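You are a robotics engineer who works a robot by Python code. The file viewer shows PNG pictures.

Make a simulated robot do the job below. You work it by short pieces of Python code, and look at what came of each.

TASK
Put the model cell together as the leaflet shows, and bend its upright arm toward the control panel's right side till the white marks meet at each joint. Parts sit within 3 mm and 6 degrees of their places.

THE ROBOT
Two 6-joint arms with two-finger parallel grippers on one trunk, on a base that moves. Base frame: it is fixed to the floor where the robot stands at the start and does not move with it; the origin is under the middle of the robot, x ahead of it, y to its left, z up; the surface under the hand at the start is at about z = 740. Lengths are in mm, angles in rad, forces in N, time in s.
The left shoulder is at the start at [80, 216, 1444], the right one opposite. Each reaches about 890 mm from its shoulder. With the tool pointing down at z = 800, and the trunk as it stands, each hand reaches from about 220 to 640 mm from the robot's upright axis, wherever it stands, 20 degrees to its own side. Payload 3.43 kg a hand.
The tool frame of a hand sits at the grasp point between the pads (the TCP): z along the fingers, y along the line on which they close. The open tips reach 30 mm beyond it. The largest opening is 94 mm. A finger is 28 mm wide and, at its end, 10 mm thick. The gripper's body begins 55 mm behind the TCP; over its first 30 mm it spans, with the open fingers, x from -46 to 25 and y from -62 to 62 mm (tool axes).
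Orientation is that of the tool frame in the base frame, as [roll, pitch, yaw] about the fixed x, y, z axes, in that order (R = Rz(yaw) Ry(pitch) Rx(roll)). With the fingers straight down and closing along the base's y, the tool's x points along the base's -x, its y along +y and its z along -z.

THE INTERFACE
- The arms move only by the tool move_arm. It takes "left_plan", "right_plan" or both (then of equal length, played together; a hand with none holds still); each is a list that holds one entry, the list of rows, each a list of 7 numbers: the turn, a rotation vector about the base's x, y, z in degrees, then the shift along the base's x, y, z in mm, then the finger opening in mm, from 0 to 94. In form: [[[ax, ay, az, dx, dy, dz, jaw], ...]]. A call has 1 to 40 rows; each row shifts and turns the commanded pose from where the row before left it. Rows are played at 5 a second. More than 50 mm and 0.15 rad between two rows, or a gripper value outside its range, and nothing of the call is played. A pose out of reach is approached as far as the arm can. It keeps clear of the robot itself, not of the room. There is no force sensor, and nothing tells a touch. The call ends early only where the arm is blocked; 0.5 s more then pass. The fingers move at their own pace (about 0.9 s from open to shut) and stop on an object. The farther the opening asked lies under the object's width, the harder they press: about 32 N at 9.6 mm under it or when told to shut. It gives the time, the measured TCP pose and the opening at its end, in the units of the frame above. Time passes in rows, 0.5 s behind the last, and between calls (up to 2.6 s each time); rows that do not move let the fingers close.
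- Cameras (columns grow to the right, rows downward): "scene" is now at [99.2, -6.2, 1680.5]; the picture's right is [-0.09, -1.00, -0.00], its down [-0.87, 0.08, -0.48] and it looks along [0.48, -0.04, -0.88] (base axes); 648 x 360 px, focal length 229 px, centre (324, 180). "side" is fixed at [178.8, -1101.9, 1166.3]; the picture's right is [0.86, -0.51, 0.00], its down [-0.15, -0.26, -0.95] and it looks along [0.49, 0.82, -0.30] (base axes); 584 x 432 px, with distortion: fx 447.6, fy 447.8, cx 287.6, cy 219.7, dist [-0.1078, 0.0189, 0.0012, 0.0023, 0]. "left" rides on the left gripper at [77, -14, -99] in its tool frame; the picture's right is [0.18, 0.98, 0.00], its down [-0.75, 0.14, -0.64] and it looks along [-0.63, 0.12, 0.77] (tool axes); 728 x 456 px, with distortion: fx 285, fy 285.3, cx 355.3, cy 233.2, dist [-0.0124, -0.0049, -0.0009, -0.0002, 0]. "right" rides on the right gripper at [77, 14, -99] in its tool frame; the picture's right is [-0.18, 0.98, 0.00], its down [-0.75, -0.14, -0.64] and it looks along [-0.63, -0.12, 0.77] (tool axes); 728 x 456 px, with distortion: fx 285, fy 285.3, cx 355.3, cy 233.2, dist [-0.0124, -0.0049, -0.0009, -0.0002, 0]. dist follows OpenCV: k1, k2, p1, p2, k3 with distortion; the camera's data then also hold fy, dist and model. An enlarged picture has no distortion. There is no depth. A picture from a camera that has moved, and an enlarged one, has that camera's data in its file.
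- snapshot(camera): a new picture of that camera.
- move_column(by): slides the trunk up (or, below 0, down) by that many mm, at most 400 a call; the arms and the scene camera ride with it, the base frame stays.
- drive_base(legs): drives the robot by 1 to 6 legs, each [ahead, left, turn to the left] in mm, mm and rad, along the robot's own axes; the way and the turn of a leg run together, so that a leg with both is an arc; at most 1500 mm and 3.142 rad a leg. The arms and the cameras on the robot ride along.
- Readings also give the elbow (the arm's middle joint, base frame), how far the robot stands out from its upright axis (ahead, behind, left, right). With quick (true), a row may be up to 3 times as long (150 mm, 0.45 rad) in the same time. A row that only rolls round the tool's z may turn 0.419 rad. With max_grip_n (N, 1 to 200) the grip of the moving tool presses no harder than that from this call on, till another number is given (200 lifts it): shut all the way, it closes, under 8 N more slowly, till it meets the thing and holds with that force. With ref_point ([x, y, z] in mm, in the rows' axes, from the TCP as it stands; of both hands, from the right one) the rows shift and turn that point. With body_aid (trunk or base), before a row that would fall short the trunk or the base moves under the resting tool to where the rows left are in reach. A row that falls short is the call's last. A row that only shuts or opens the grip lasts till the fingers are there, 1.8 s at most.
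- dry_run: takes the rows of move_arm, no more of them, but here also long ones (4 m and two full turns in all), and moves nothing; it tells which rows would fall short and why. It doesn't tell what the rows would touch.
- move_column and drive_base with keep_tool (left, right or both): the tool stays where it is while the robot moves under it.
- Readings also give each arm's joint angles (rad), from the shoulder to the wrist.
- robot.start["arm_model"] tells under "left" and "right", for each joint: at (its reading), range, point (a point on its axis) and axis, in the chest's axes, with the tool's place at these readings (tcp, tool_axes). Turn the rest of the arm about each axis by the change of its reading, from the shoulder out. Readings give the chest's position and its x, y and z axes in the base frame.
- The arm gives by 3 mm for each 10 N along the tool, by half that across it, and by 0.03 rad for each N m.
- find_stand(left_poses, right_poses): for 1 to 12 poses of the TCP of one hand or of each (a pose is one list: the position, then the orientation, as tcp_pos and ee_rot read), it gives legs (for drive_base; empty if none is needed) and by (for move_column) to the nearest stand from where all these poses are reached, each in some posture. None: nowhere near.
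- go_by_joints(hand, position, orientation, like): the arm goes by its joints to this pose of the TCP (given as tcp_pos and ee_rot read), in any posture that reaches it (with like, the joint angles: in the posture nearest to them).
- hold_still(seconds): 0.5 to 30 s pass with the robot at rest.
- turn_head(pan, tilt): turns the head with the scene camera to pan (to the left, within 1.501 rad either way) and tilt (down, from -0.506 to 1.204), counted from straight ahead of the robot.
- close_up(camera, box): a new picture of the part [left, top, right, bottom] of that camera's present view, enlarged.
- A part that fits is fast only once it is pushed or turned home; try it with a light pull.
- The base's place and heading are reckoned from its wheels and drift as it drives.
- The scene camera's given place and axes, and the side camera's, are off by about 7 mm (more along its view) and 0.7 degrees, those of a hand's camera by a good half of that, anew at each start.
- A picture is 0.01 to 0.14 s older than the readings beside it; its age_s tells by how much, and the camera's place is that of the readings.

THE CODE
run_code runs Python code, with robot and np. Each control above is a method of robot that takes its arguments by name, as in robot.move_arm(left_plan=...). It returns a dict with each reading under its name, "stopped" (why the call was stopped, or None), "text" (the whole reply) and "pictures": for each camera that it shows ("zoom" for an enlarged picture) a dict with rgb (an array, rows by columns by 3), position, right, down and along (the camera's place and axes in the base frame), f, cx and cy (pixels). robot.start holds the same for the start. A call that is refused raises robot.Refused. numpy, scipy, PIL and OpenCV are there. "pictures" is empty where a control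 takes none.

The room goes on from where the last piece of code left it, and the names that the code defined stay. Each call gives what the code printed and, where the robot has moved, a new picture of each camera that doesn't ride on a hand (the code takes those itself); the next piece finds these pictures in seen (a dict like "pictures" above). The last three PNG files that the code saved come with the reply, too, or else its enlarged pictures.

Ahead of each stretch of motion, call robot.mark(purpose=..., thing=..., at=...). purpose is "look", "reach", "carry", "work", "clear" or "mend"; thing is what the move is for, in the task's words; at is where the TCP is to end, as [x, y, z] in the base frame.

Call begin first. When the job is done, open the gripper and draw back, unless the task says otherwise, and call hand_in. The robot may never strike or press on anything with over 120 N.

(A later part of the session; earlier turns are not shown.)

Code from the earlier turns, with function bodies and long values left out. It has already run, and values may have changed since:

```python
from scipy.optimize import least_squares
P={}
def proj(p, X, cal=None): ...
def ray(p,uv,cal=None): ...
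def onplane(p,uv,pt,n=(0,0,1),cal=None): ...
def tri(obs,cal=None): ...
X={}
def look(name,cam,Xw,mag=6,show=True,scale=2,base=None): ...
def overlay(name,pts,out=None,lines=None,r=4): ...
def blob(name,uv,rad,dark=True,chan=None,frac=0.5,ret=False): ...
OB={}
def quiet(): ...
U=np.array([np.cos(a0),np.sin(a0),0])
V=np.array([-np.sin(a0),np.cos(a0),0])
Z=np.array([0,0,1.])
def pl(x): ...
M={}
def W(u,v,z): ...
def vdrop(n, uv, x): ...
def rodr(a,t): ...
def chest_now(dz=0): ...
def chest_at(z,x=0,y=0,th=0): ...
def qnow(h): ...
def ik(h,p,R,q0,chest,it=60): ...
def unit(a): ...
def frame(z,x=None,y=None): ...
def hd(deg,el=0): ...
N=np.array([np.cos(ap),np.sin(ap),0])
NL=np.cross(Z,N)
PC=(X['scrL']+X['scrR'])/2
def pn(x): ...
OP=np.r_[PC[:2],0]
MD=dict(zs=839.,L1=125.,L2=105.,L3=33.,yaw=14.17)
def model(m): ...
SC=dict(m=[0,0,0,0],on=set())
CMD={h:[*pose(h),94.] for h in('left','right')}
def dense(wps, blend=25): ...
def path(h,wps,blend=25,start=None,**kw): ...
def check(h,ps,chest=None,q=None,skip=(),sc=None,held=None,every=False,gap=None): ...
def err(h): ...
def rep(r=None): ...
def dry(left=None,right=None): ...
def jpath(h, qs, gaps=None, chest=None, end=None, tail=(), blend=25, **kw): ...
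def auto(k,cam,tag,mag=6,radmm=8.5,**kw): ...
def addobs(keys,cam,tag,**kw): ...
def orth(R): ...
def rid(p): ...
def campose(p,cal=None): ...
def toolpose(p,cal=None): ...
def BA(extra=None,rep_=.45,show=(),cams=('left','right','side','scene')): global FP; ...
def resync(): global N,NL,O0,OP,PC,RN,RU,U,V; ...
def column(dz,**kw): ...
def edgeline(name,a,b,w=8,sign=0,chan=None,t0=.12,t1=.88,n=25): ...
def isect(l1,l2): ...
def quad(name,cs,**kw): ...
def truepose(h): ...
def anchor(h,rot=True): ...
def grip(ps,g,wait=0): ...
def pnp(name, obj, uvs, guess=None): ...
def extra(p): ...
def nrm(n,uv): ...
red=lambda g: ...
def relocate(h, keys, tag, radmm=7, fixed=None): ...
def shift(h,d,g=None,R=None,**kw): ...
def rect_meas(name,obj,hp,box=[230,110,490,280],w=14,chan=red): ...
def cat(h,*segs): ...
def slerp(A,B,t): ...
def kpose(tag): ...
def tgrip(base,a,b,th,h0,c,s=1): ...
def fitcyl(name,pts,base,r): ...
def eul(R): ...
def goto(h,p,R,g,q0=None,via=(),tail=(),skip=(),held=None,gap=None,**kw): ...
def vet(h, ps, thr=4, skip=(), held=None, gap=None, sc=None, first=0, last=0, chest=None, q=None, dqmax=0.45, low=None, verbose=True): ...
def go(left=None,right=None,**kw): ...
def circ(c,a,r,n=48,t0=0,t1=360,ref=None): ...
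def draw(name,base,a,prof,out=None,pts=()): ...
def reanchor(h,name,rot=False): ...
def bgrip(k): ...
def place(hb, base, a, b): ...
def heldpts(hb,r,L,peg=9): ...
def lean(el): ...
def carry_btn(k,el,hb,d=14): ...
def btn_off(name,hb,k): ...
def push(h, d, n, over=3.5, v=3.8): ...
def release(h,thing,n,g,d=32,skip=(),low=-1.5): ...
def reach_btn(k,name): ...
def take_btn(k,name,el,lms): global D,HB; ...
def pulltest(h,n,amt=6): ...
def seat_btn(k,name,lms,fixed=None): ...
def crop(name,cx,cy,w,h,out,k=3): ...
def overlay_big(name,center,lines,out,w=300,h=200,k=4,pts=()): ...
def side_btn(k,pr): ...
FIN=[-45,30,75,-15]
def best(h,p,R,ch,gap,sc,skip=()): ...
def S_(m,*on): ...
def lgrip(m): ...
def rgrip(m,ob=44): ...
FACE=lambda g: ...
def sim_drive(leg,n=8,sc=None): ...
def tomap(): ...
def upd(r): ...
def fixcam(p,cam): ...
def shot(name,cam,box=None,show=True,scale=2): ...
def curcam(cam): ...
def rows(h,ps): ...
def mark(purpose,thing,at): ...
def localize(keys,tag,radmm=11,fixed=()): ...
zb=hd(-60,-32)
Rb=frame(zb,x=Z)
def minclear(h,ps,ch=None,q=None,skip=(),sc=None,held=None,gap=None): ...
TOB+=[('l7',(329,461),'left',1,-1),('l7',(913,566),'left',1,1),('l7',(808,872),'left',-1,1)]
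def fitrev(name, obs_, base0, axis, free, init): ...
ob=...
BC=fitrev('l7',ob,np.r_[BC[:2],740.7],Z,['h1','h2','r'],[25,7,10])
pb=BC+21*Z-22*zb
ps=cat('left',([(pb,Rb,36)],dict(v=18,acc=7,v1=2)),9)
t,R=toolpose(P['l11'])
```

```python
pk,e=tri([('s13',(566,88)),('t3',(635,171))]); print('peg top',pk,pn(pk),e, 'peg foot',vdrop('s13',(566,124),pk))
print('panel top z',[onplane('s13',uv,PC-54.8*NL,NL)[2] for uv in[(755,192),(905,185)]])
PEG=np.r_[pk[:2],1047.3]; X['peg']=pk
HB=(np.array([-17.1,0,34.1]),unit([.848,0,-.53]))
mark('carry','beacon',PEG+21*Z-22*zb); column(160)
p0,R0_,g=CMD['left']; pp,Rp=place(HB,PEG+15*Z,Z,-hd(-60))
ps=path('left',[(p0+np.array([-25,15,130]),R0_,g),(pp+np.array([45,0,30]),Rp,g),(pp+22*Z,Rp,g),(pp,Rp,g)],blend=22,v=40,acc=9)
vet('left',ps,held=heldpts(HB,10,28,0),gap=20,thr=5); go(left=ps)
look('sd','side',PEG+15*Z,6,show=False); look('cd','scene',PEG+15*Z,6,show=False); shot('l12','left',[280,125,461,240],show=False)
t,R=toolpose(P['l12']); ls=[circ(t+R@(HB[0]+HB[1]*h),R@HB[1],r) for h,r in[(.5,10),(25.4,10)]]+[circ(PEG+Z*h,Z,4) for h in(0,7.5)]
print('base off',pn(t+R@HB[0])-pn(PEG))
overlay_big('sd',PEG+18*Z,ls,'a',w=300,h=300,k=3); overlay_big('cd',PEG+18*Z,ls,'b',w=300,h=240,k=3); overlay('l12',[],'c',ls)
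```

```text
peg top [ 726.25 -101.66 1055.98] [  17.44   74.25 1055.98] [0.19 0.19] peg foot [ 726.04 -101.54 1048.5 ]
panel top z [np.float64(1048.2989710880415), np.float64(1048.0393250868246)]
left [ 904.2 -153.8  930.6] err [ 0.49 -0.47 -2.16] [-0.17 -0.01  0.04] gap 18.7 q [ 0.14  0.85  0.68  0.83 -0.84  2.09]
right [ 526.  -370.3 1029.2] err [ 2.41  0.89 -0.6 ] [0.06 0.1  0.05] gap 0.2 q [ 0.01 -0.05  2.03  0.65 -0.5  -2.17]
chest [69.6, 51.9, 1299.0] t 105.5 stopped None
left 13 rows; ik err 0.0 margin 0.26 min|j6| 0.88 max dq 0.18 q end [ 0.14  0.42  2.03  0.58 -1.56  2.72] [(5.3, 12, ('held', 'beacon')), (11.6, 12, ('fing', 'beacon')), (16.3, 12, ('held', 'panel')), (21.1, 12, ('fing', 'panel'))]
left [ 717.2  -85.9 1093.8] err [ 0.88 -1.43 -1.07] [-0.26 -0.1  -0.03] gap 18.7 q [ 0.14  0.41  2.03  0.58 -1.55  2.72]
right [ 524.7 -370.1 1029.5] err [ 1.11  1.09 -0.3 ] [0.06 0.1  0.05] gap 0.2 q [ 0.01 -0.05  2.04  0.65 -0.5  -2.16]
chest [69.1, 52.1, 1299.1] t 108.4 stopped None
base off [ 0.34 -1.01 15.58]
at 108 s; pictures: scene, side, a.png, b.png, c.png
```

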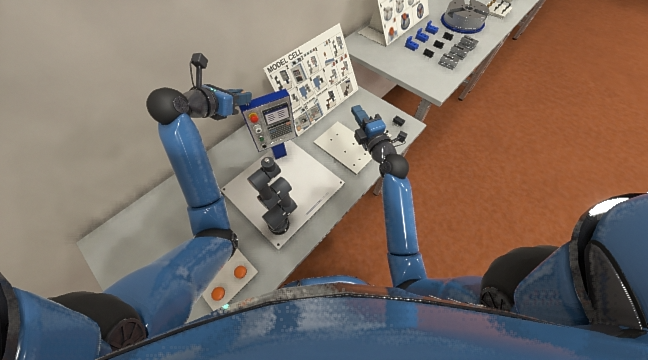

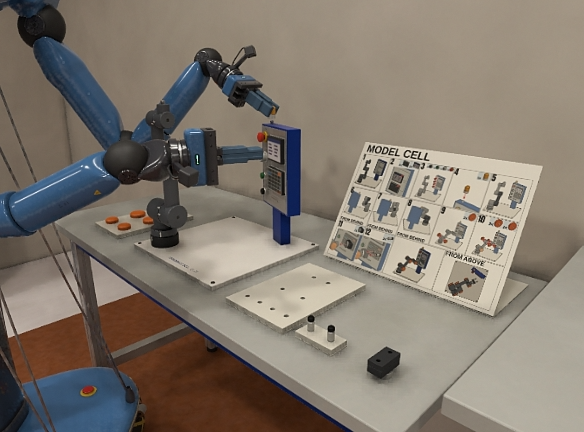

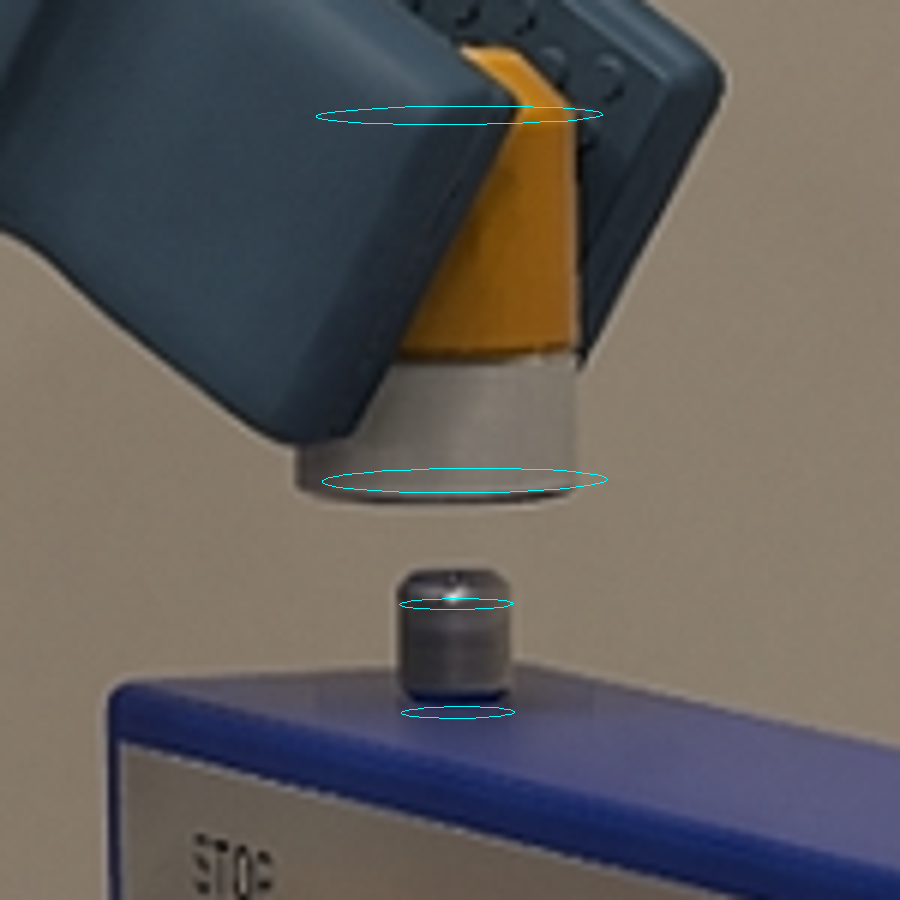

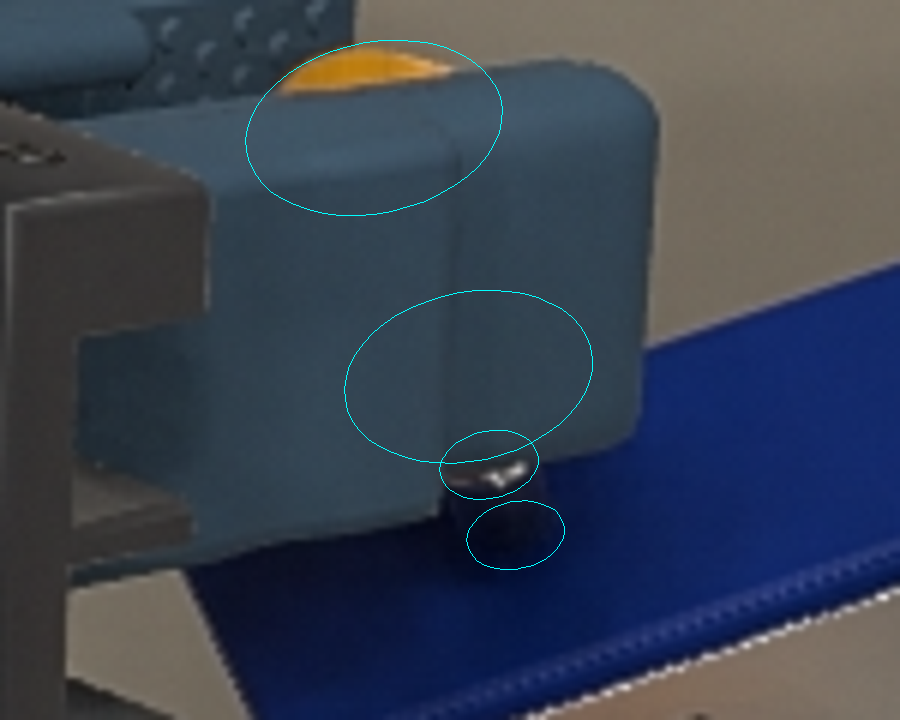

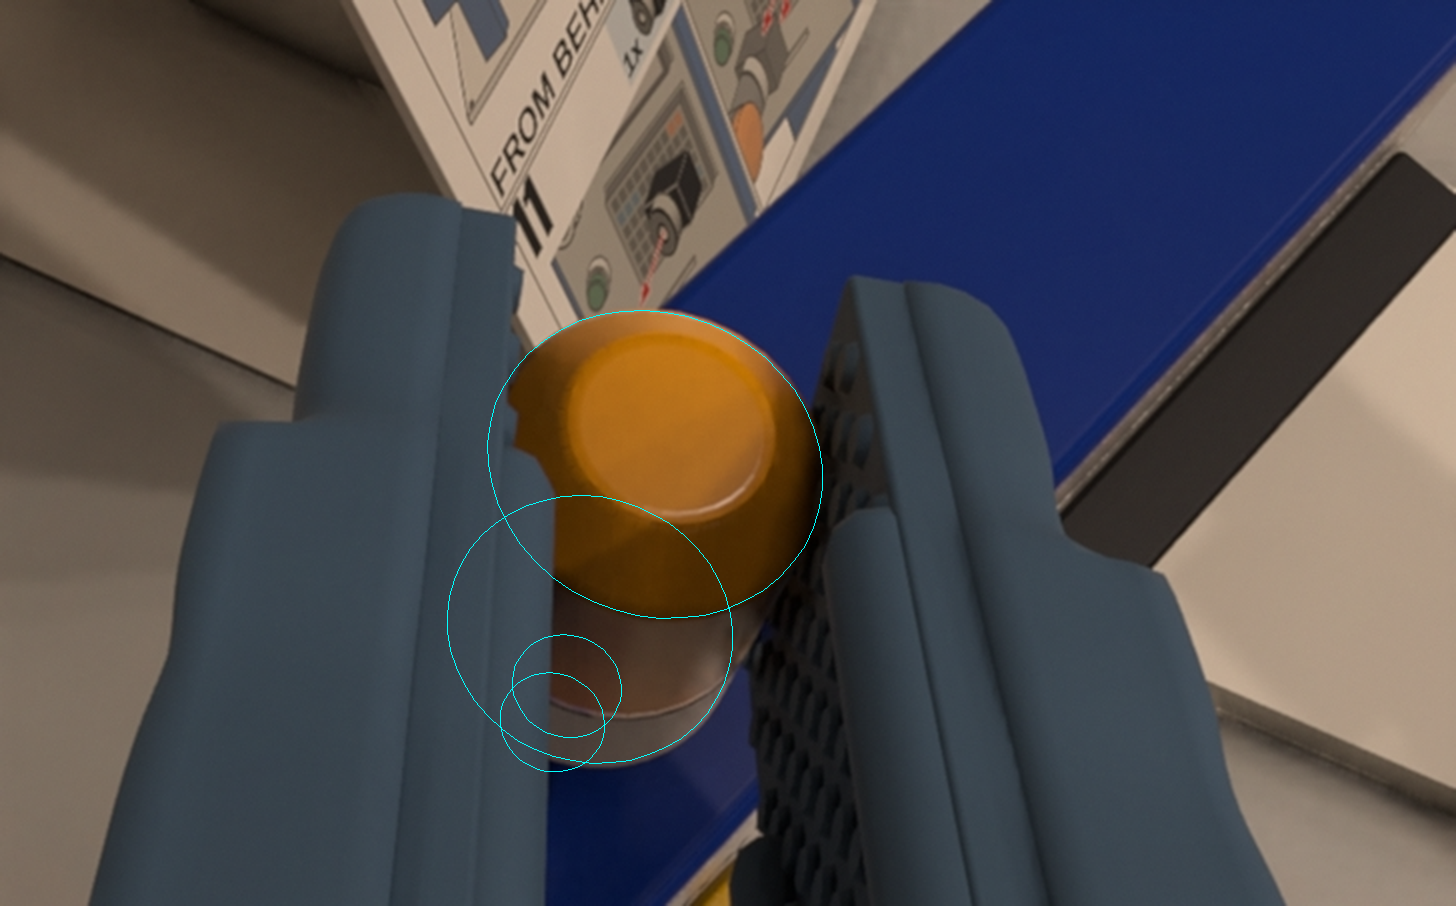

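```python
shot('l13','left',[330,60,600,260],show=False)
pts={'sTRf':PC-41.6*NL+28.7*Z-10*N,'sTRb':PC-41.6*NL+28.7*Z,'t1':X['t1'],'t3':X['t3'],'t4':X['t4'],'t2':X['t2'],'sFR':X['sFR']}
X.update({k:v for k,v in pts.items() if k.startswith('sT')})
ls=[[OP+a*N+b*NL+Z*1048.2 for a,b in[(0,-55),(33,-55),(33,100),(0,100),(0,-55)]]]
overlay('l13',pts,'a',ls)
```

```text
at 108 s; pictures: a.png
```

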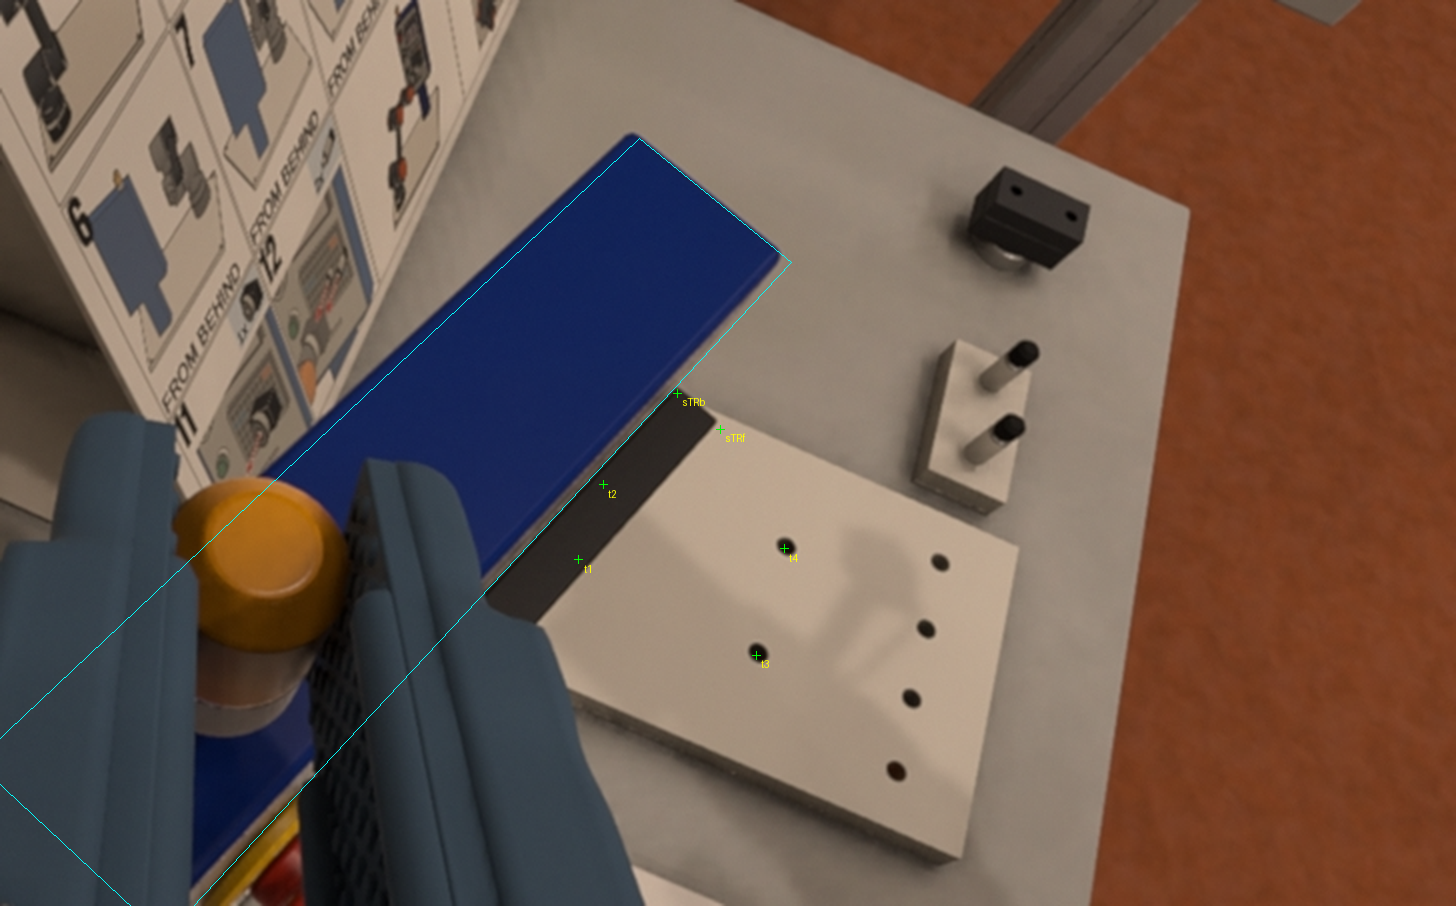

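```python
relocate('left',['t3','t4'],'l14',radmm=9,fixed=[('sTRf',('l13',(717,422)))])
print([pn(onplane('l13',uv,1047.6)) for uv in[(632,131),(450,298),(300,438),(782,257),(630,415),(500,553)]])
t,R=toolpose(P['l13']); b=t+R@HB[0]; print('base off',pn(b)-pn(PEG))
sr=unit(np.cross(b-campose(P['sd'])[0],Z)); print('along side right',(b-PEG)@sr,'seen -1.27; along sight',(b-PEG)@np.cross(Z,sr))
```

```text
l14_t3 off mm [ 0.7  -0.91] dia [7.5  9.28]
l14_t4 off mm [ 0.76 -0.78] dia [7.22 9.19]
reloc [-2.03  0.36 -0.18] [ 0.05 -0.18  0.08] res 0.0852712210544466
[array([  33.5 ,  -55.19, 1047.6 ]), array([  33.73,   -4.2 , 1047.6 ]), array([  33.63,   32.48, 1047.6 ]), array([   0.54,  -54.53, 1047.6 ]), array([   0.92,   -9.27, 1047.6 ]), array([   0.92,   25.03, 1047.6 ])]
base off [-1.18 -0.64 15.4 ]
along side right -0.8474255809414168 seen -1.27; along sight -1.045551981445668
at 108 s; pictures: 427_zoom.png, 429_zoom.png
```

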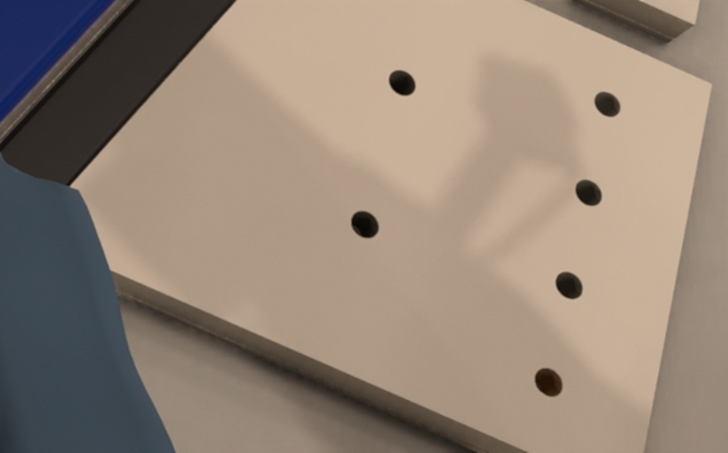

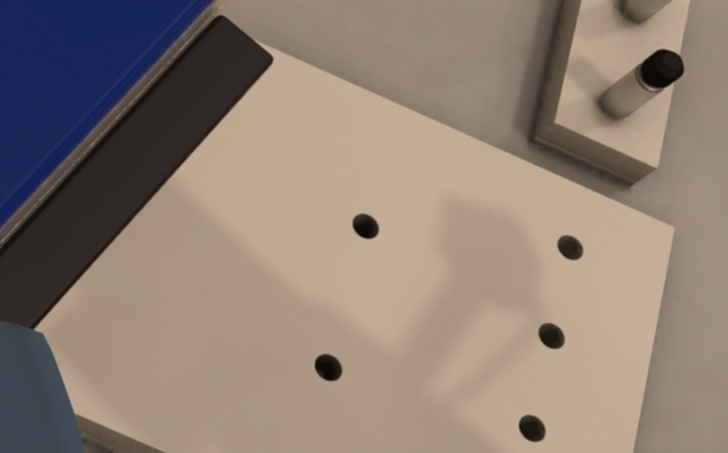

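```python
D=-1.15*sr-1.0*np.cross(Z,sr)+14.3*Z
mark('work','beacon',CMD['left'][0]-D); go(left=push('left',D,-Z,over=3.8))
PEG[2]=1048.2
look('sd','side',PEG+15*Z,6,show=False); overlay_big('sd',PEG+12*Z,[circ(PEG+Z*h,Z,10) for h in(.5,25.4)],'a',w=300,h=240,k=3)
```

```text
left [ 717.9  -85.4 1079. ] err [ 0.09 -1.26  2.23] [-0.33 -0.1  -0.02] gap 18.7 q [ 0.14  0.39  2.    0.58 -1.51  2.69]
right [ 525.  -371.2 1028.7] err [ 1.41 -0.01 -1.1 ] [ 0.06  0.1  -0.06] gap 0.2 q [ 0.01 -0.05  2.03  0.65 -0.5  -2.17]
chest [68.4, 52.4, 1300.0] t 110.0 stopped None
at 110 s; pictures: scene, side, a.png
```

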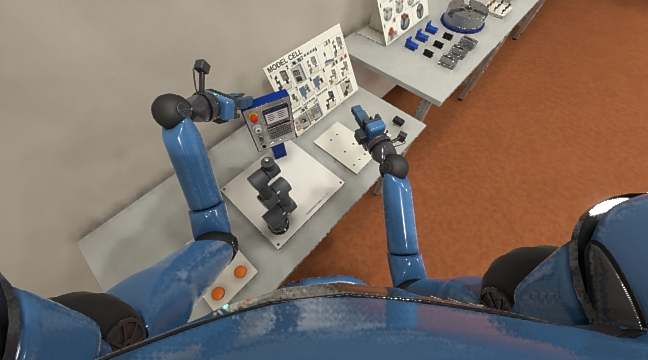

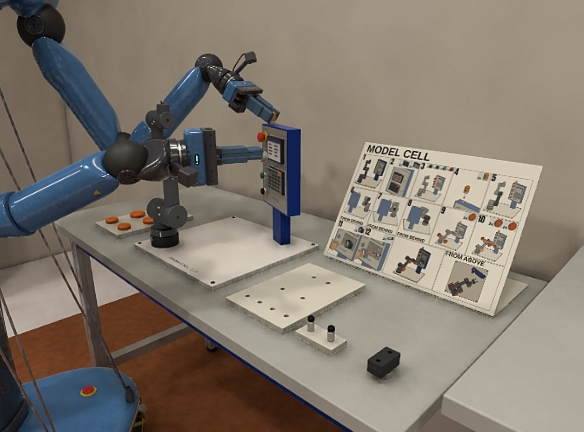

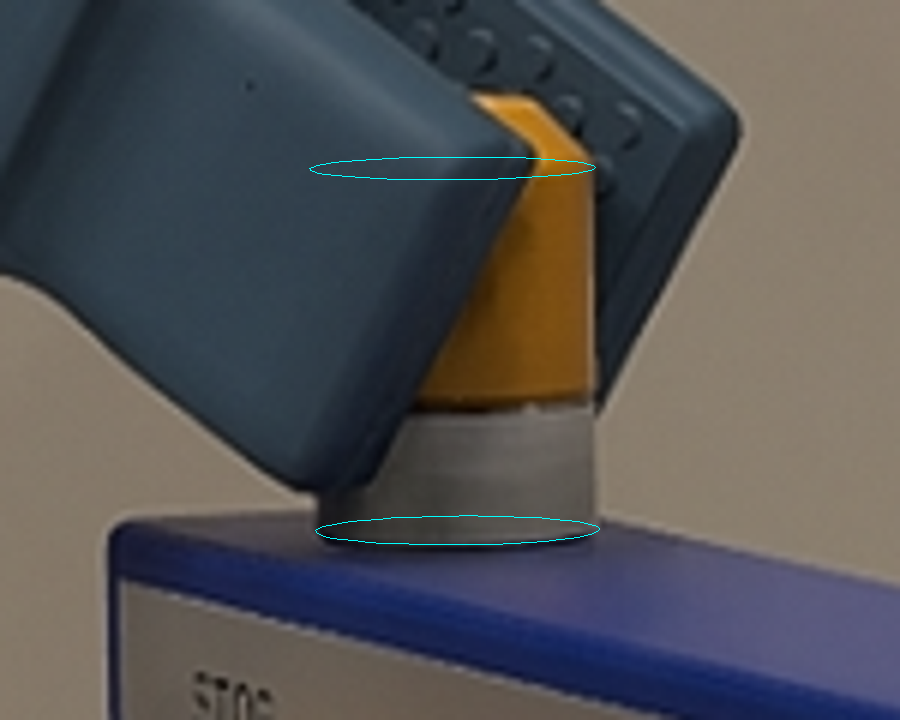

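```python
assert pulltest('left',-Z,5.0)<1.0
SC['on'].add('beacon'); p0,R1,_=CMD['left']
ps=cat('left',44,([(p0-R1[:,2]*30+Z*6,R1,44),(p0-R1[:,2]*70+Z*5,R1,50)],dict(v=25,v1=10,blend=8))); vet('left',ps,skip=('beacon',),first=2); mark('clear','beacon',ps[-1][0]); go(left=ps)
g=model(FIN); d_,l_=g['d'],g['l']; base_on=set(SC['on'])
def ptgrip(pt,a,b,th,s,zt=21,xt=0):
    th=np.radians(th); z=-(np.cos(th)*a+np.sin(th)*b); x=s*(np.cos(th)*b-np.sin(th)*a); return pt-zt*z-xt*x,frame(z,x=x)
P2=[('blkpick','right',*ptgrip(W(10.5,-740,764),Z,-U,68,-1),36,S_(FIN)),('blkput','right',*ptgrip(g['F']+23*d_,d_,-l_,68,-1),36,S_(FIN)),
('pinpick','right',*ptgrip(W(9,-595,771),Z,-U,68,-1),24,S_(FIN)),('pinput','right',*ptgrip(g['F']+(30+18+12)*d_+14.5*l_,d_,-l_,68,-1),24,S_(FIN,'block')),
('steady','left',*ptgrip(g['W']-26.5*l_,Z,-d_,35,-1),94,S_(FIN)),('steady2','left',*ptgrip(g['W']-26.5*l_,Z,-d_,35,1),94,S_(FIN))]
for st in[(0,0,0),(20,-60,0)]:
  for zc in(1110,1170):
    print(st,zc)
    for nm,h,p,R,gp,sc in P2: print(' ',nm,best(h,p,R,chest_at(zc,*st),gp,sc))
```

```text
left [ 718.   -85.5 1079.1] err [ 0.19 -1.36 -2.67] [-0.34 -0.07 -0.13] gap 18.7 q [ 0.14  0.39  2.01  0.58 -1.52  2.69]
right [ 525.5 -371.1 1028.6] err [ 1.91  0.09 -1.2 ] [0.06 0.1  0.05] gap 0.2 q [ 0.01 -0.05  2.03  0.65 -0.5  -2.16]
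chest [70.0, 53.4, 1300.6] t 110.8 stopped None
part followed the pull by 0.1
left 5 rows; ik err 0.0 margin 0.25 min|j6| 1.53 max dq 0.06 q end [ 0.24  0.4   2.2   0.67 -1.72  2.75] [(8.0, 0, ('fing', 'panel')), (25.0, 0, ('fing', 'bred')), (34.0, 0, ('fing', 'screen')), (63.0, 0, ('elbow', 'mwr'))]
left [ 687.1  -34.9 1124.4] err [-1.03 -2.17  0.53] [-0.31 -0.12 -0.03] gap 49.6 q [ 0.24  0.39  2.2   0.67 -1.71  2.75]
right [ 526.5 -370.6 1029.2] err [ 2.91  0.59 -0.6 ] [0.06 0.1  0.05] gap 0.2 q [ 0.01 -0.05  2.03  0.65 -0.5  -2.17]
chest [70.4, 53.6, 1300.8] t 112.9 stopped None
(0, 0, 0) 1110
  blkpick (np.float64(0.69), [1.0, 0.8, 0.7, 1.2, -1.3, 1.7], (12.4, 'body', 'table'))
  blkput (np.float64(0.28), [0.3, 0.6, 1.4, -1.5, 1.7, 0.4], (37.5, 'elbow', 'table'))
  pinpick (np.float64(0.62), [1.0, 0.3, 1.6, -2.1, 1.4, -1.1], (19.4, 'body', 'table'))
  pinput (np.float64(0.29), [0.3, 0.7, 1.2, -1.5, 1.7, 0.3], (29.1, 'body', 'panel'))
  steady None
  steady2 (np.float64(0.06), [-0.6, 0.7, 1.8, -0.0, -1.9, 0.0], (6.9, 'cam', 'mel'))
(0, 0, 0) 1170
  blkpick None
  blkput (np.float64(0.27), [0.3, 0.5, 1.3, -1.5, 1.7, 0.3], (53.5, 'cam', 'panel'))
  pinpick (np.float64(0.7), [1.0, 0.3, 1.4, -2.0, 1.3, -1.3], (19.4, 'body', 'table'))
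  pinput (np.float64(0.28), [0.3, 0.7, 1.1, -1.5, 1.7, 0.2], (29.1, 'body', 'panel'))
  steady None
  steady2 (np.float64(0.2), [-0.6, 0.6, 1.8, -0.0, -1.8, 0.0], (6.9, 'cam', 'mel'))
(20, -60, 0) 1110
  blkpick (np.float64(0.64), [1.0, 0.6, 1.2, -2.0, 1.4, -1.3], (12.4, 'body', 'table'))
  blkput (np.float64(0.38), [0.2, 0.5, 1.6, -1.5, 1.6, 0.5], (23.8, 'elbow', 'table'))
  pinpick (np.float64(0.62), [0.9, 0.2, 1.8, -2.1, 1.4, -1.0], (19.4, 'body', 'table'))
  pinput (np.float64(0.38), [0.2, 0.6, 1.4, -1.5, 1.6, 0.4], (29.1, 'body', 'panel'))
  steady None
  steady2 None
(20, -60, 0) 1170
  blkpick (np.float64(0.72), [1.0, 0.6, 1.0, -2.0, 1.3, -1.5], (12.4, 'body', 'table'))
  blkput (np.float64(0.37), [0.2, 0.4, 1.5, -1.5, 1.6, 0.3], (53.5, 'cam', 'panel'))
  pinpick (np.float64(0.71), [0.9, 0.2, 1.7, -2.1, 1.3, -1.2], (19.4, 'body', 'table'))
  pinput (np.float64(0.38), [0.2, 0.5, 1.3, -1.6, 1.6, 0.2], (29.1, 'body', 'panel'))
  steady None
  steady2 (np.float64(0.1), [-0.5, 0.5, 2.0, 0.0, -1.9, -0.0], (6.9, 'cam', 'mel'))
at 113 s; pictures: scene, side
```

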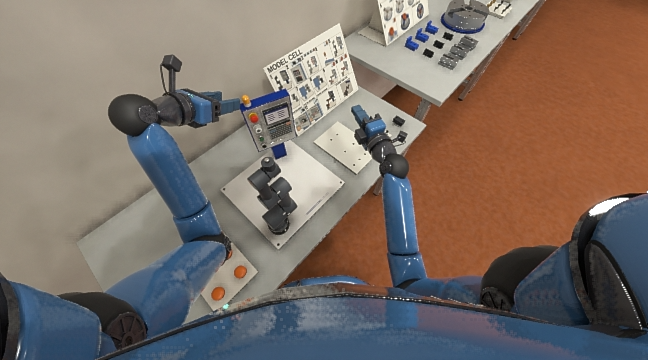

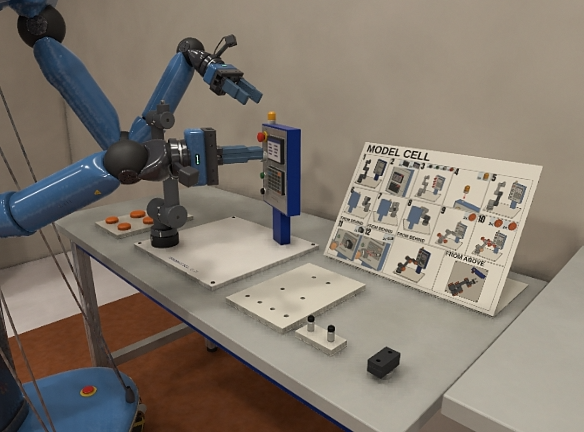

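```python
c0,Rc=chest_now(); th0=np.arctan2(Rc[1,0],Rc[0,0]); dd=rodr(Z,-th0/2)@(np.array([0,-10.,0])-c0*[1,1,0])/np.sinc(th0/2/np.pi); leg=[float(dd[0]),float(dd[1]),float(-th0)]; print(leg)
sim_drive(leg,6)
pl5,Rl5=lgrip([0,0,0,0]); mark('reach','model arm',pl5)
r=upd(robot.drive_base(legs=[leg])); print(r['stopped'],r['robot x, y, heading'])
localize(['sFL','sFR','t1','t2','t3','t4'],'loc2')
shot('c6','scene',[270,125,390,225]); shot('s20','side',[125,95,222,167]); shot('s21','side',[120,145,236,252])
```

```text
[-53.54077118718524, -79.46100113364615, 0.4863531276782685]
0.0 [  70.4   53.6 1300.8] [(55.2, 'fing', 'beacon'), (191.7, 'fing', 'panel')]
0.2 [  53.97   43.75 1300.8 ] [(91.2, 'fing', 'beacon'), (149.3, 'fing', 'panel')]
0.4 [  38.58   32.35 1300.8 ] [(131.3, 'fing', 'panel'), (111.4, 'fing', 'panel')]
0.6 [  24.36   19.51 1300.81] [(145.0, 'body', 'mwr'), (80.2, 'fing', 'screen')]
0.8 [  11.46    5.35 1300.81] [(162.7, 'upper', 'W2'), (62.4, 'fing', 'screen')]
1.0 [  -0.    -10.   1300.81] [(174.8, 'upper', 'W2'), (57.8, 'fing', 'screen')]
None [0.8, -13.1, -0.002]
loc2_sFL off mm [-2.75  0.29] dia [8.88 9.46]
loc2_sFR off mm [-1.02  2.25] dia [1.5  4.33]
loc2_t1 off mm [-3.56  2.21] dia [17.65 26.8 ]
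loc2_t2 off mm [-2.13 -4.89] dia [17.9  22.88]
loc2_t3 off mm [ 5.39 -3.88] dia [13.53 30.3 ]
loc2_t4 off mm [-3.74 -1.54] dia [6.96 9.36]
odo corr [0.28 1.38] -0.2422820132676438 res [ 2.46  0.11  0.18 -3.04  1.8  -3.15  0.26  3.84 -6.84  2.83  2.14  0.32]
left [ 586.4  200.8 1122.6] err [-0.73 -0.48 -0.75] [-0.03 -0.03 -0.08] gap 49.6 q [ 0.24  0.39  2.2   0.67 -1.71  2.75]
right [ 598.6 -173.8 1028.9] err [-0.47  0.05  0.07] [-0.03 -0.05 -0.03] gap 0.2 q [ 0.01 -0.05  2.03  0.65 -0.5  -2.16]
chest [-1.7, -8.6, 1300.3] t 114.8 stopped None
at 115 s; pictures: scene, side, c6.png, s20.png, s21.png
```

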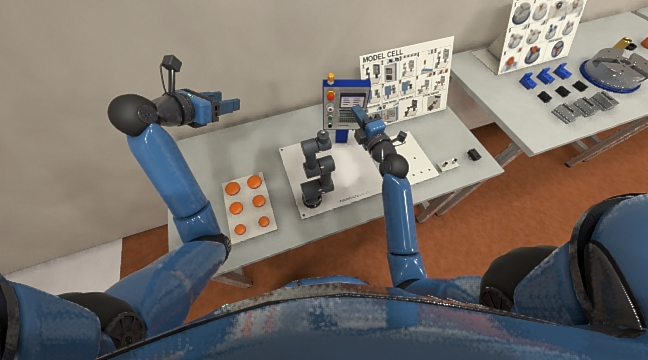

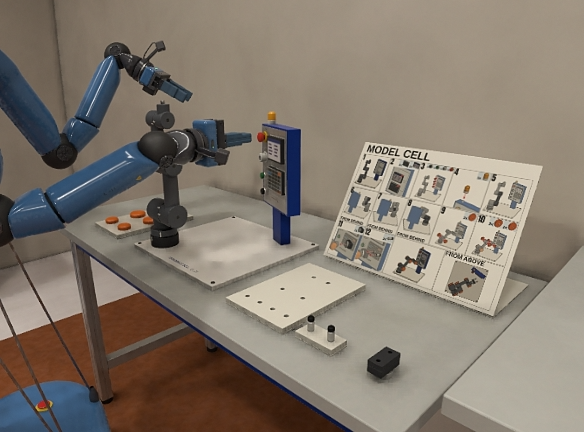

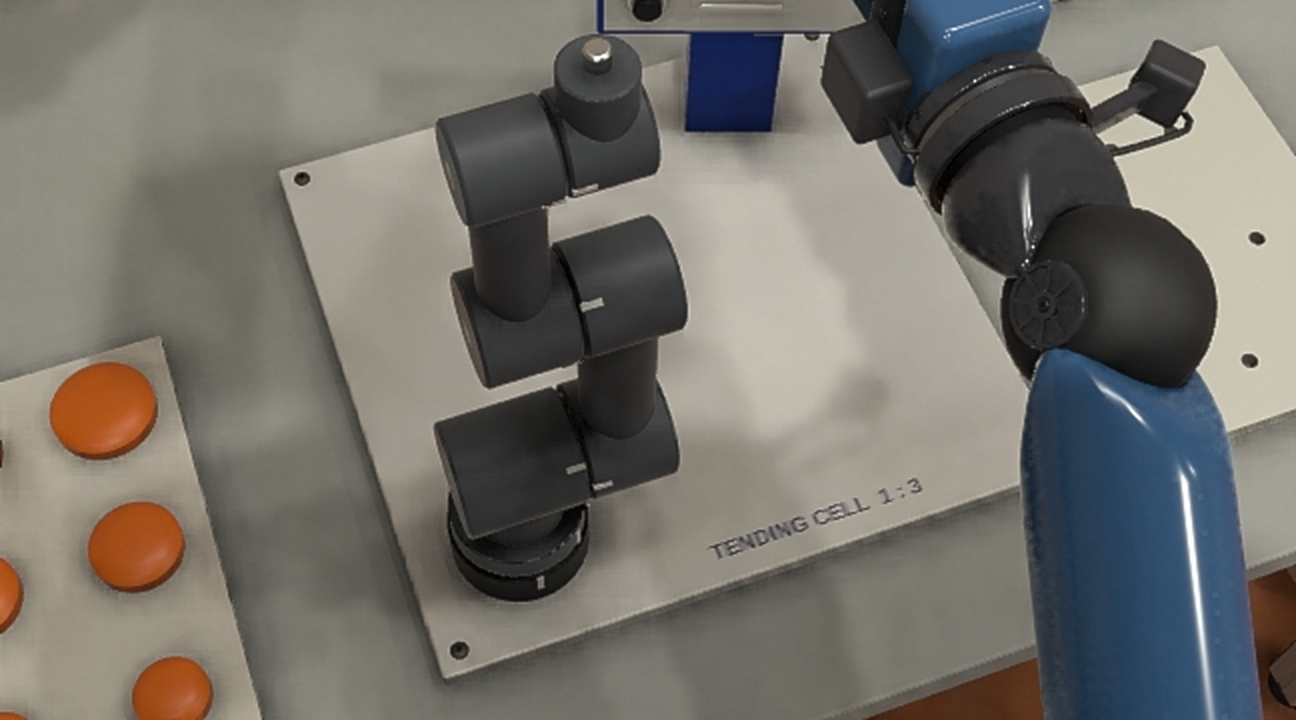

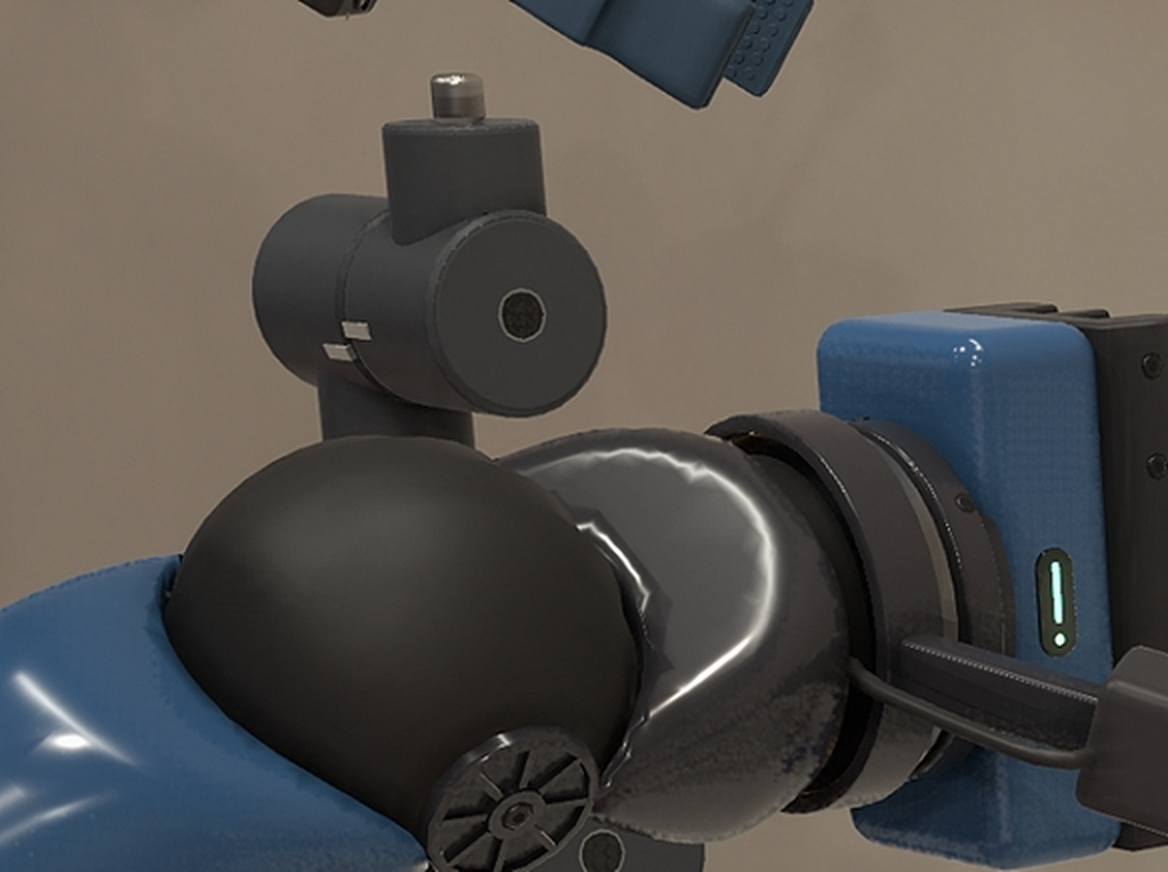

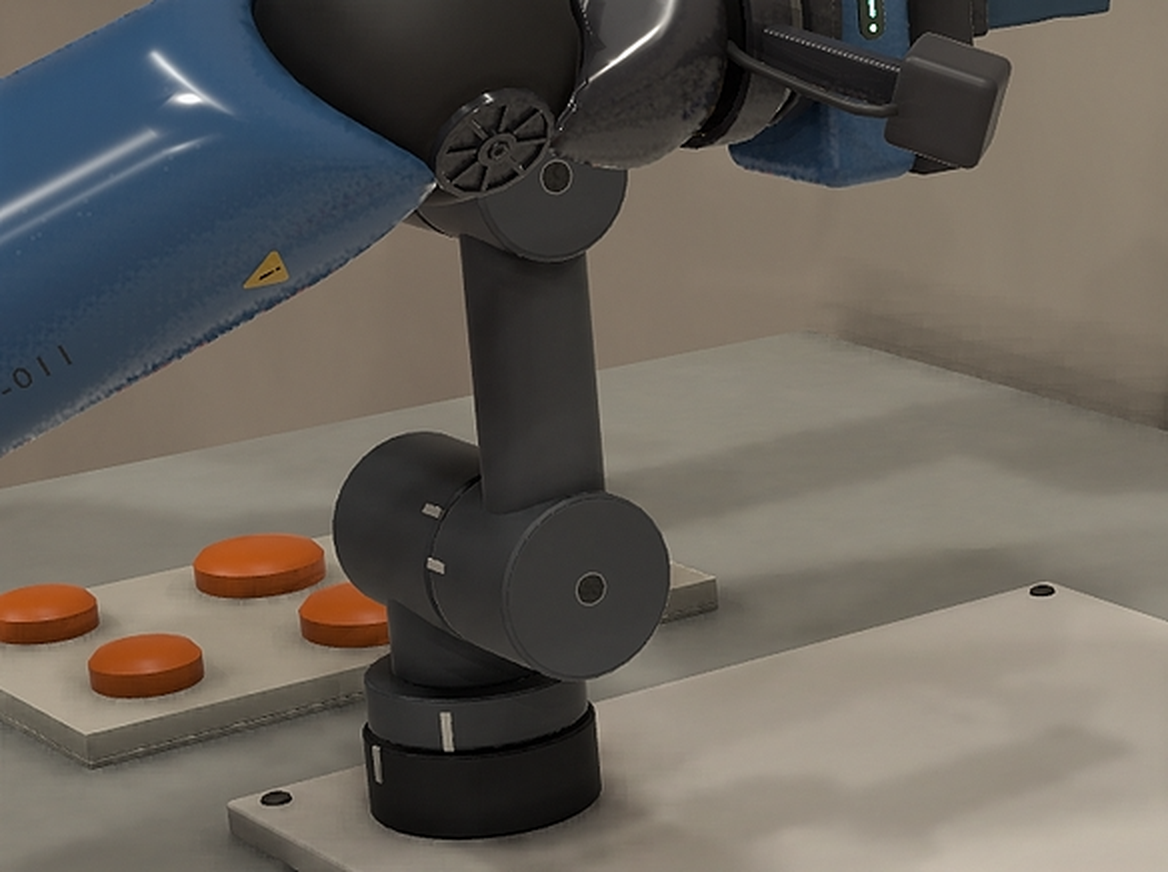

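```python
X['dot']=X['h2']-17*N
localize(['sFL','sBL','t4','dot'],'loc3',radmm=9)
shot('c6','scene',[270,125,390,225],show=False)
pt,e=tri([('s20',(457,77)),('c3',(711,52)),('c6',(596,49))]); print('peg top',pl(pt),e)
print('flange top',vdrop('s20',(461,124),pt)[2],'radius',[np.linalg.norm((vdrop('s20',uv,pt)-pt)[:2]) for uv in[(383,130),(540,126)]])
# base axis from silhouettes
def vplane(n,uv): c,d=ray(P[n],uv); nn=unit(np.cross(d,Z)); return c,nn
sil=[('s3',(311,660),1),('s3',(650,625),-1),('s3',(322,770),1),('s3',(659,735),-1),('c3',(499,580),1),('c3',(685,585),-1),('c6',(450,540),1),('c6',(589,535),-1)]
def f(x): return [ (np.r_[x[:2],0]-vplane(n,uv)[0])@vplane(n,uv)[1]-s*x[2] for n,uv,s in sil]
s=least_squares(f,[455,-8,35]); print('base',pl(np.r_[s.x[:2],0]),s.x[2],s.fun)
u0=pl(pt)[0]
for nm,n,uv in[('shR','s3',(643,450)),('elR','s4',(657,441)),('wrR','s20',(522,314))]: print(nm,pl(onplane(n,blob(n,uv,40),W(u0,0,0),U)))
for k,o in {'shF':[('s3',(411,335)),('c3',(671,514)),('c6',(576,469))],'shM':[('s3',(416,415)),('c3',(706,534)),('c6',(603,486))],'elF':[('s4',(474,332)),('c3',(697,329)),('c6',(591,304))],
 'bF':[('s3',(331,706)),('c3',(622,651)),('c6',(541,582))],'bM':[('s3',(433,659)),('c3',(673,588)),('c6',(580,535))],'wrM':[('s20',(356,330)),('c3',(694,212)),('c6',(585,189))]}.items():
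    o=[(n,blob(n,uv,28,dark=False)) for n,uv in o]; M[k],e=tri(o); print(k,pl(M[k]),e)
quiet()
```

```text
loc3_sFL off mm [-2.46 -0.11] dia [8.87 9.46]
loc3_sBL off mm [-2.66  0.49] dia [7.87 9.38]
loc3_t4 off mm [-2.12 -0.32] dia [6.93 9.41]
loc3_dot off mm [-2.63  0.16] dia [ 8.58 11.42]
odo corr [-0.07 -1.92] -0.05053249866236368 res [ 0.19  0.28  0.12 -0.27 -0.4   0.15  0.09 -0.1 ]
left [ 586.5  198.3 1122.6] err [-0.73 -0.51 -0.75] [-0.03 -0.03 -0.08] gap 49.6 q [ 0.24  0.39  2.2   0.67 -1.71  2.75]
right [ 598.4 -176.3 1028.9] err [-0.46  0.02  0.07] [-0.03 -0.05 -0.03] gap 0.2 q [ 0.01 -0.05  2.03  0.65 -0.5  -2.16]
chest [-1.7, -10.5, 1300.3] t 114.8 stopped None
peg top [  48.62  -92.28 1114.33] [0.23 0.42 0.33]
flange top 1105.319480274317 radius [np.float64(14.973234572504847), np.float64(14.705120594107745)]
base [ 48.15 -48.09   0.  ] 35.807913621926254 [-0.11  0.01  0.01  0.06 -0.03 -0.38  0.12  0.3 ]
shR [  48.62 -121.95  839.56]
elR [  48.62 -122.07  964.59]
wrR [  48.62 -108.97 1069.71]
shF [ 25.75 -72.7  858.9 ] [0.24 0.2  0.26]
shM [ 19.47 -83.67 845.22] [0.33 0.26 0.44]
elF [ 32.   -83.77 984.38] [0.24 0.11 0.28]
bF [ 12.09 -47.93 774.34] [0.48 0.13 0.45]
bM [ 23.97 -72.19 787.81] [0.35 0.23 0.38]
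wrM [  27.82  -80.53 1066.32] [0.37 1.42 1.09]
at 115 s; pictures: q.png
```

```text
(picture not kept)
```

```python
MB=W(48.3,-48.1,0); MD.update(zs=839.6,L1=125.,L2=105.,L3=35.6,yaw=14.11)
def model(m):
    d=hd(MD['yaw']+m[0]); l=np.cross(Z,d); S=MB+Z*MD['zs']
    dr=lambda a:d*np.sin(np.radians(a))+Z*np.cos(np.radians(a))
    e1,e2,e3=dr(m[1]),dr(m[1]+m[2]),dr(m[1]+m[2]+m[3])
    E=S+MD['L1']*e1; Wr=E+MD['L2']*e2; F=Wr+MD['L3']*e3-44.2*l
    return dict(d=d,l=l,S=S,E=E,W=Wr,F=F,e1=e1,e2=e2,e3=e3)
def lgrip(m): g=model(m); return g['W']+12*g['l'],frame(-g['l'],x=-g['e2'])
pl5,Rl5=lgrip([0,0,0,0]); ch=chest_now(); q0=qnow('left')
q1,e=ik('left',pl5+V*60,Rl5,[0,0,2.1,1.4,-1.3,-1.0],ch); print(q0,q1,e)
ps=jpath('left',[q1],[60],tail=[(pl5+V*42,Rl5,60)],blend=10,v=45,acc=12)
vet('left',ps,thr=8); r=robot.dry_run(left_plan=[rows('left',ps)]); print(r['text']); assert 'every row' in r['text']
go(left=ps)
g=model([0,0,0,0]); shot('l15','left',[230,20,500,215],show=False)
overlay('l15',[],'a',[circ(g['W']+10*V,V,r) for r in(4.6,19.5)]+[circ(g['E']+12*V,V,r) for r in(4.6,24)])
```

```text
[ 0.24  0.39  2.2   0.67 -1.71  2.75] [ 0.18 -0.04  2.15  1.53 -1.51 -1.03] 6.184456992741616e-06
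left 29 rows; ik err 0.0 margin 0.29 min|j6| 1.46 max dq 0.15 q end [ 0.12 -0.03  2.15  1.5  -1.46 -1.02] [(18.1, 28, ('fing', 'mwr')), (30.1, 28, ('fing', 'mfo')), (60.6, 28, ('fing', 'mfl')), (73.0, 28, ('fing', 'mel'))]
every row is in reach
left [ 442.    42.  1068.4] err [-1.33 -0.77 -1.2 ] [-0.04 -0.15 -0.11] gap 59.7 q [ 0.12 -0.04  2.15  1.51 -1.46 -1.03]
right [ 597.3 -177.3 1030.5] err [-1.56 -0.98  1.67] [ 0.08 -0.02 -0.03] gap 0.2 q [ 0.01 -0.05  2.03  0.65 -0.5  -2.17]
chest [-2.4, -12.1, 1300.4] t 121.7 stopped None
at 122 s; pictures: scene, side, a.png
```

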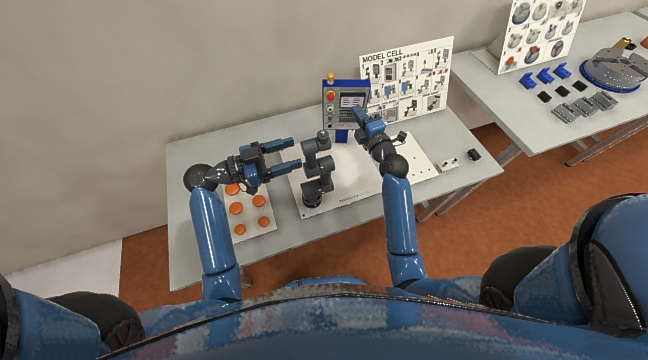

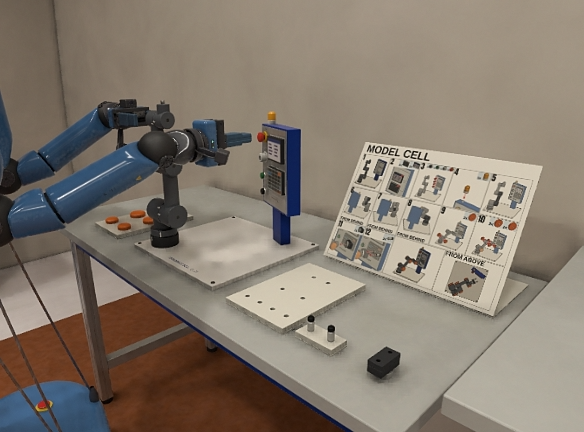

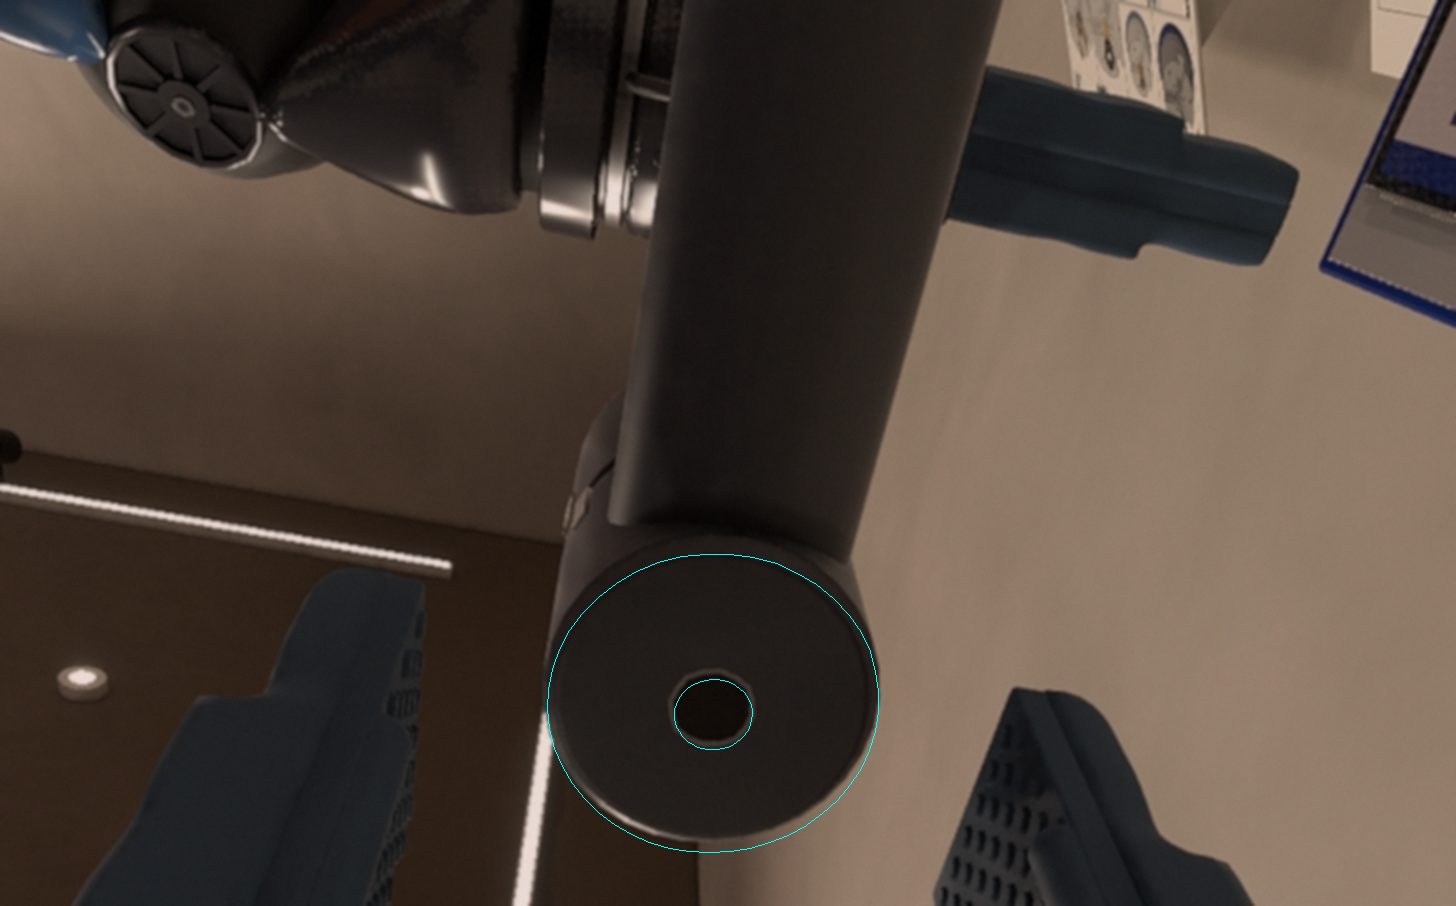

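```python
import inspect, time
print(CMD)
print(pl5,Rl5)
print(MB, MD if 'MD' in globals() else None)
print(model([0,0,0,0]))
print(model(FIN))
shot('s0','scene',None,True,1) if False else None
```

```text
{'left': [array([ 443.33,   42.77, 1069.6 ]), array([[-0.  ,  0.97,  0.24],
       [-0.  ,  0.24, -0.97],
       [-1.  , -0.  , -0.  ]]), np.float64(60.0)], 'right': [array([ 598.86, -176.32, 1028.83]), array([[ 0.27,  0.  ,  0.96],
       [-0.96, -0.  ,  0.27],
       [ 0.01, -1.  ,  0.  ]]), np.float64(1.0)]}
[ 453.58    2.04 1069.6 ] [[-0.    0.97  0.24]
 [ 0.    0.24 -0.97]
 [-1.    0.   -0.  ]]
[456.5  -9.6   0. ] {'zs': 839.6, 'L1': 125.0, 'L2': 105.0, 'L3': 35.6, 'yaw': 14.11}
{'d': array([0.97, 0.24, 0.  ]), 'l': array([-0.24,  0.97,  0.  ]), 'S': array([456.5,  -9.6, 839.6]), 'E': array([456.5,  -9.6, 964.6]), 'W': array([ 456.5,   -9.6, 1069.6]), 'F': array([ 467.28,  -52.47, 1105.2 ]), 'e1': array([0., 0., 1.]), 'e2': array([0., 0., 1.]), 'e3': array([0., 0., 1.])}
{'d': array([ 0.86, -0.51,  0.  ]), 'l': array([ 0.51,  0.86, -0.  ]), 'S': array([456.5,  -9.6, 839.6]), 'E': array([510.14, -41.69, 947.85]), 'W': array([597.17, -93.76, 920.68]), 'F': array([ 605.03, -149.96,  920.68]), 'e1': array([ 0.43, -0.26,  0.87]), 'e2': array([ 0.83, -0.5 , -0.26]), 'e3': array([ 0.86, -0.51,  0.  ])}
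at 122 s; pictures: none, as the robot has not moved
```

```python
shot('a0','scene',None,True,2); shot('a1','side',None,True,2); shot('a2','left',None,True,2)
g=model([0,0,0,0]); l=g['l']
overlay('a2',[g['W']+10*l],'a2',[circ(g['W']+10*l,l,19.5),circ(g['E']+12*l,l,24),circ(g['S']+30*l,l,28)])
```

```text
at 122 s; pictures: a0.png, a1.png, a2.png
```

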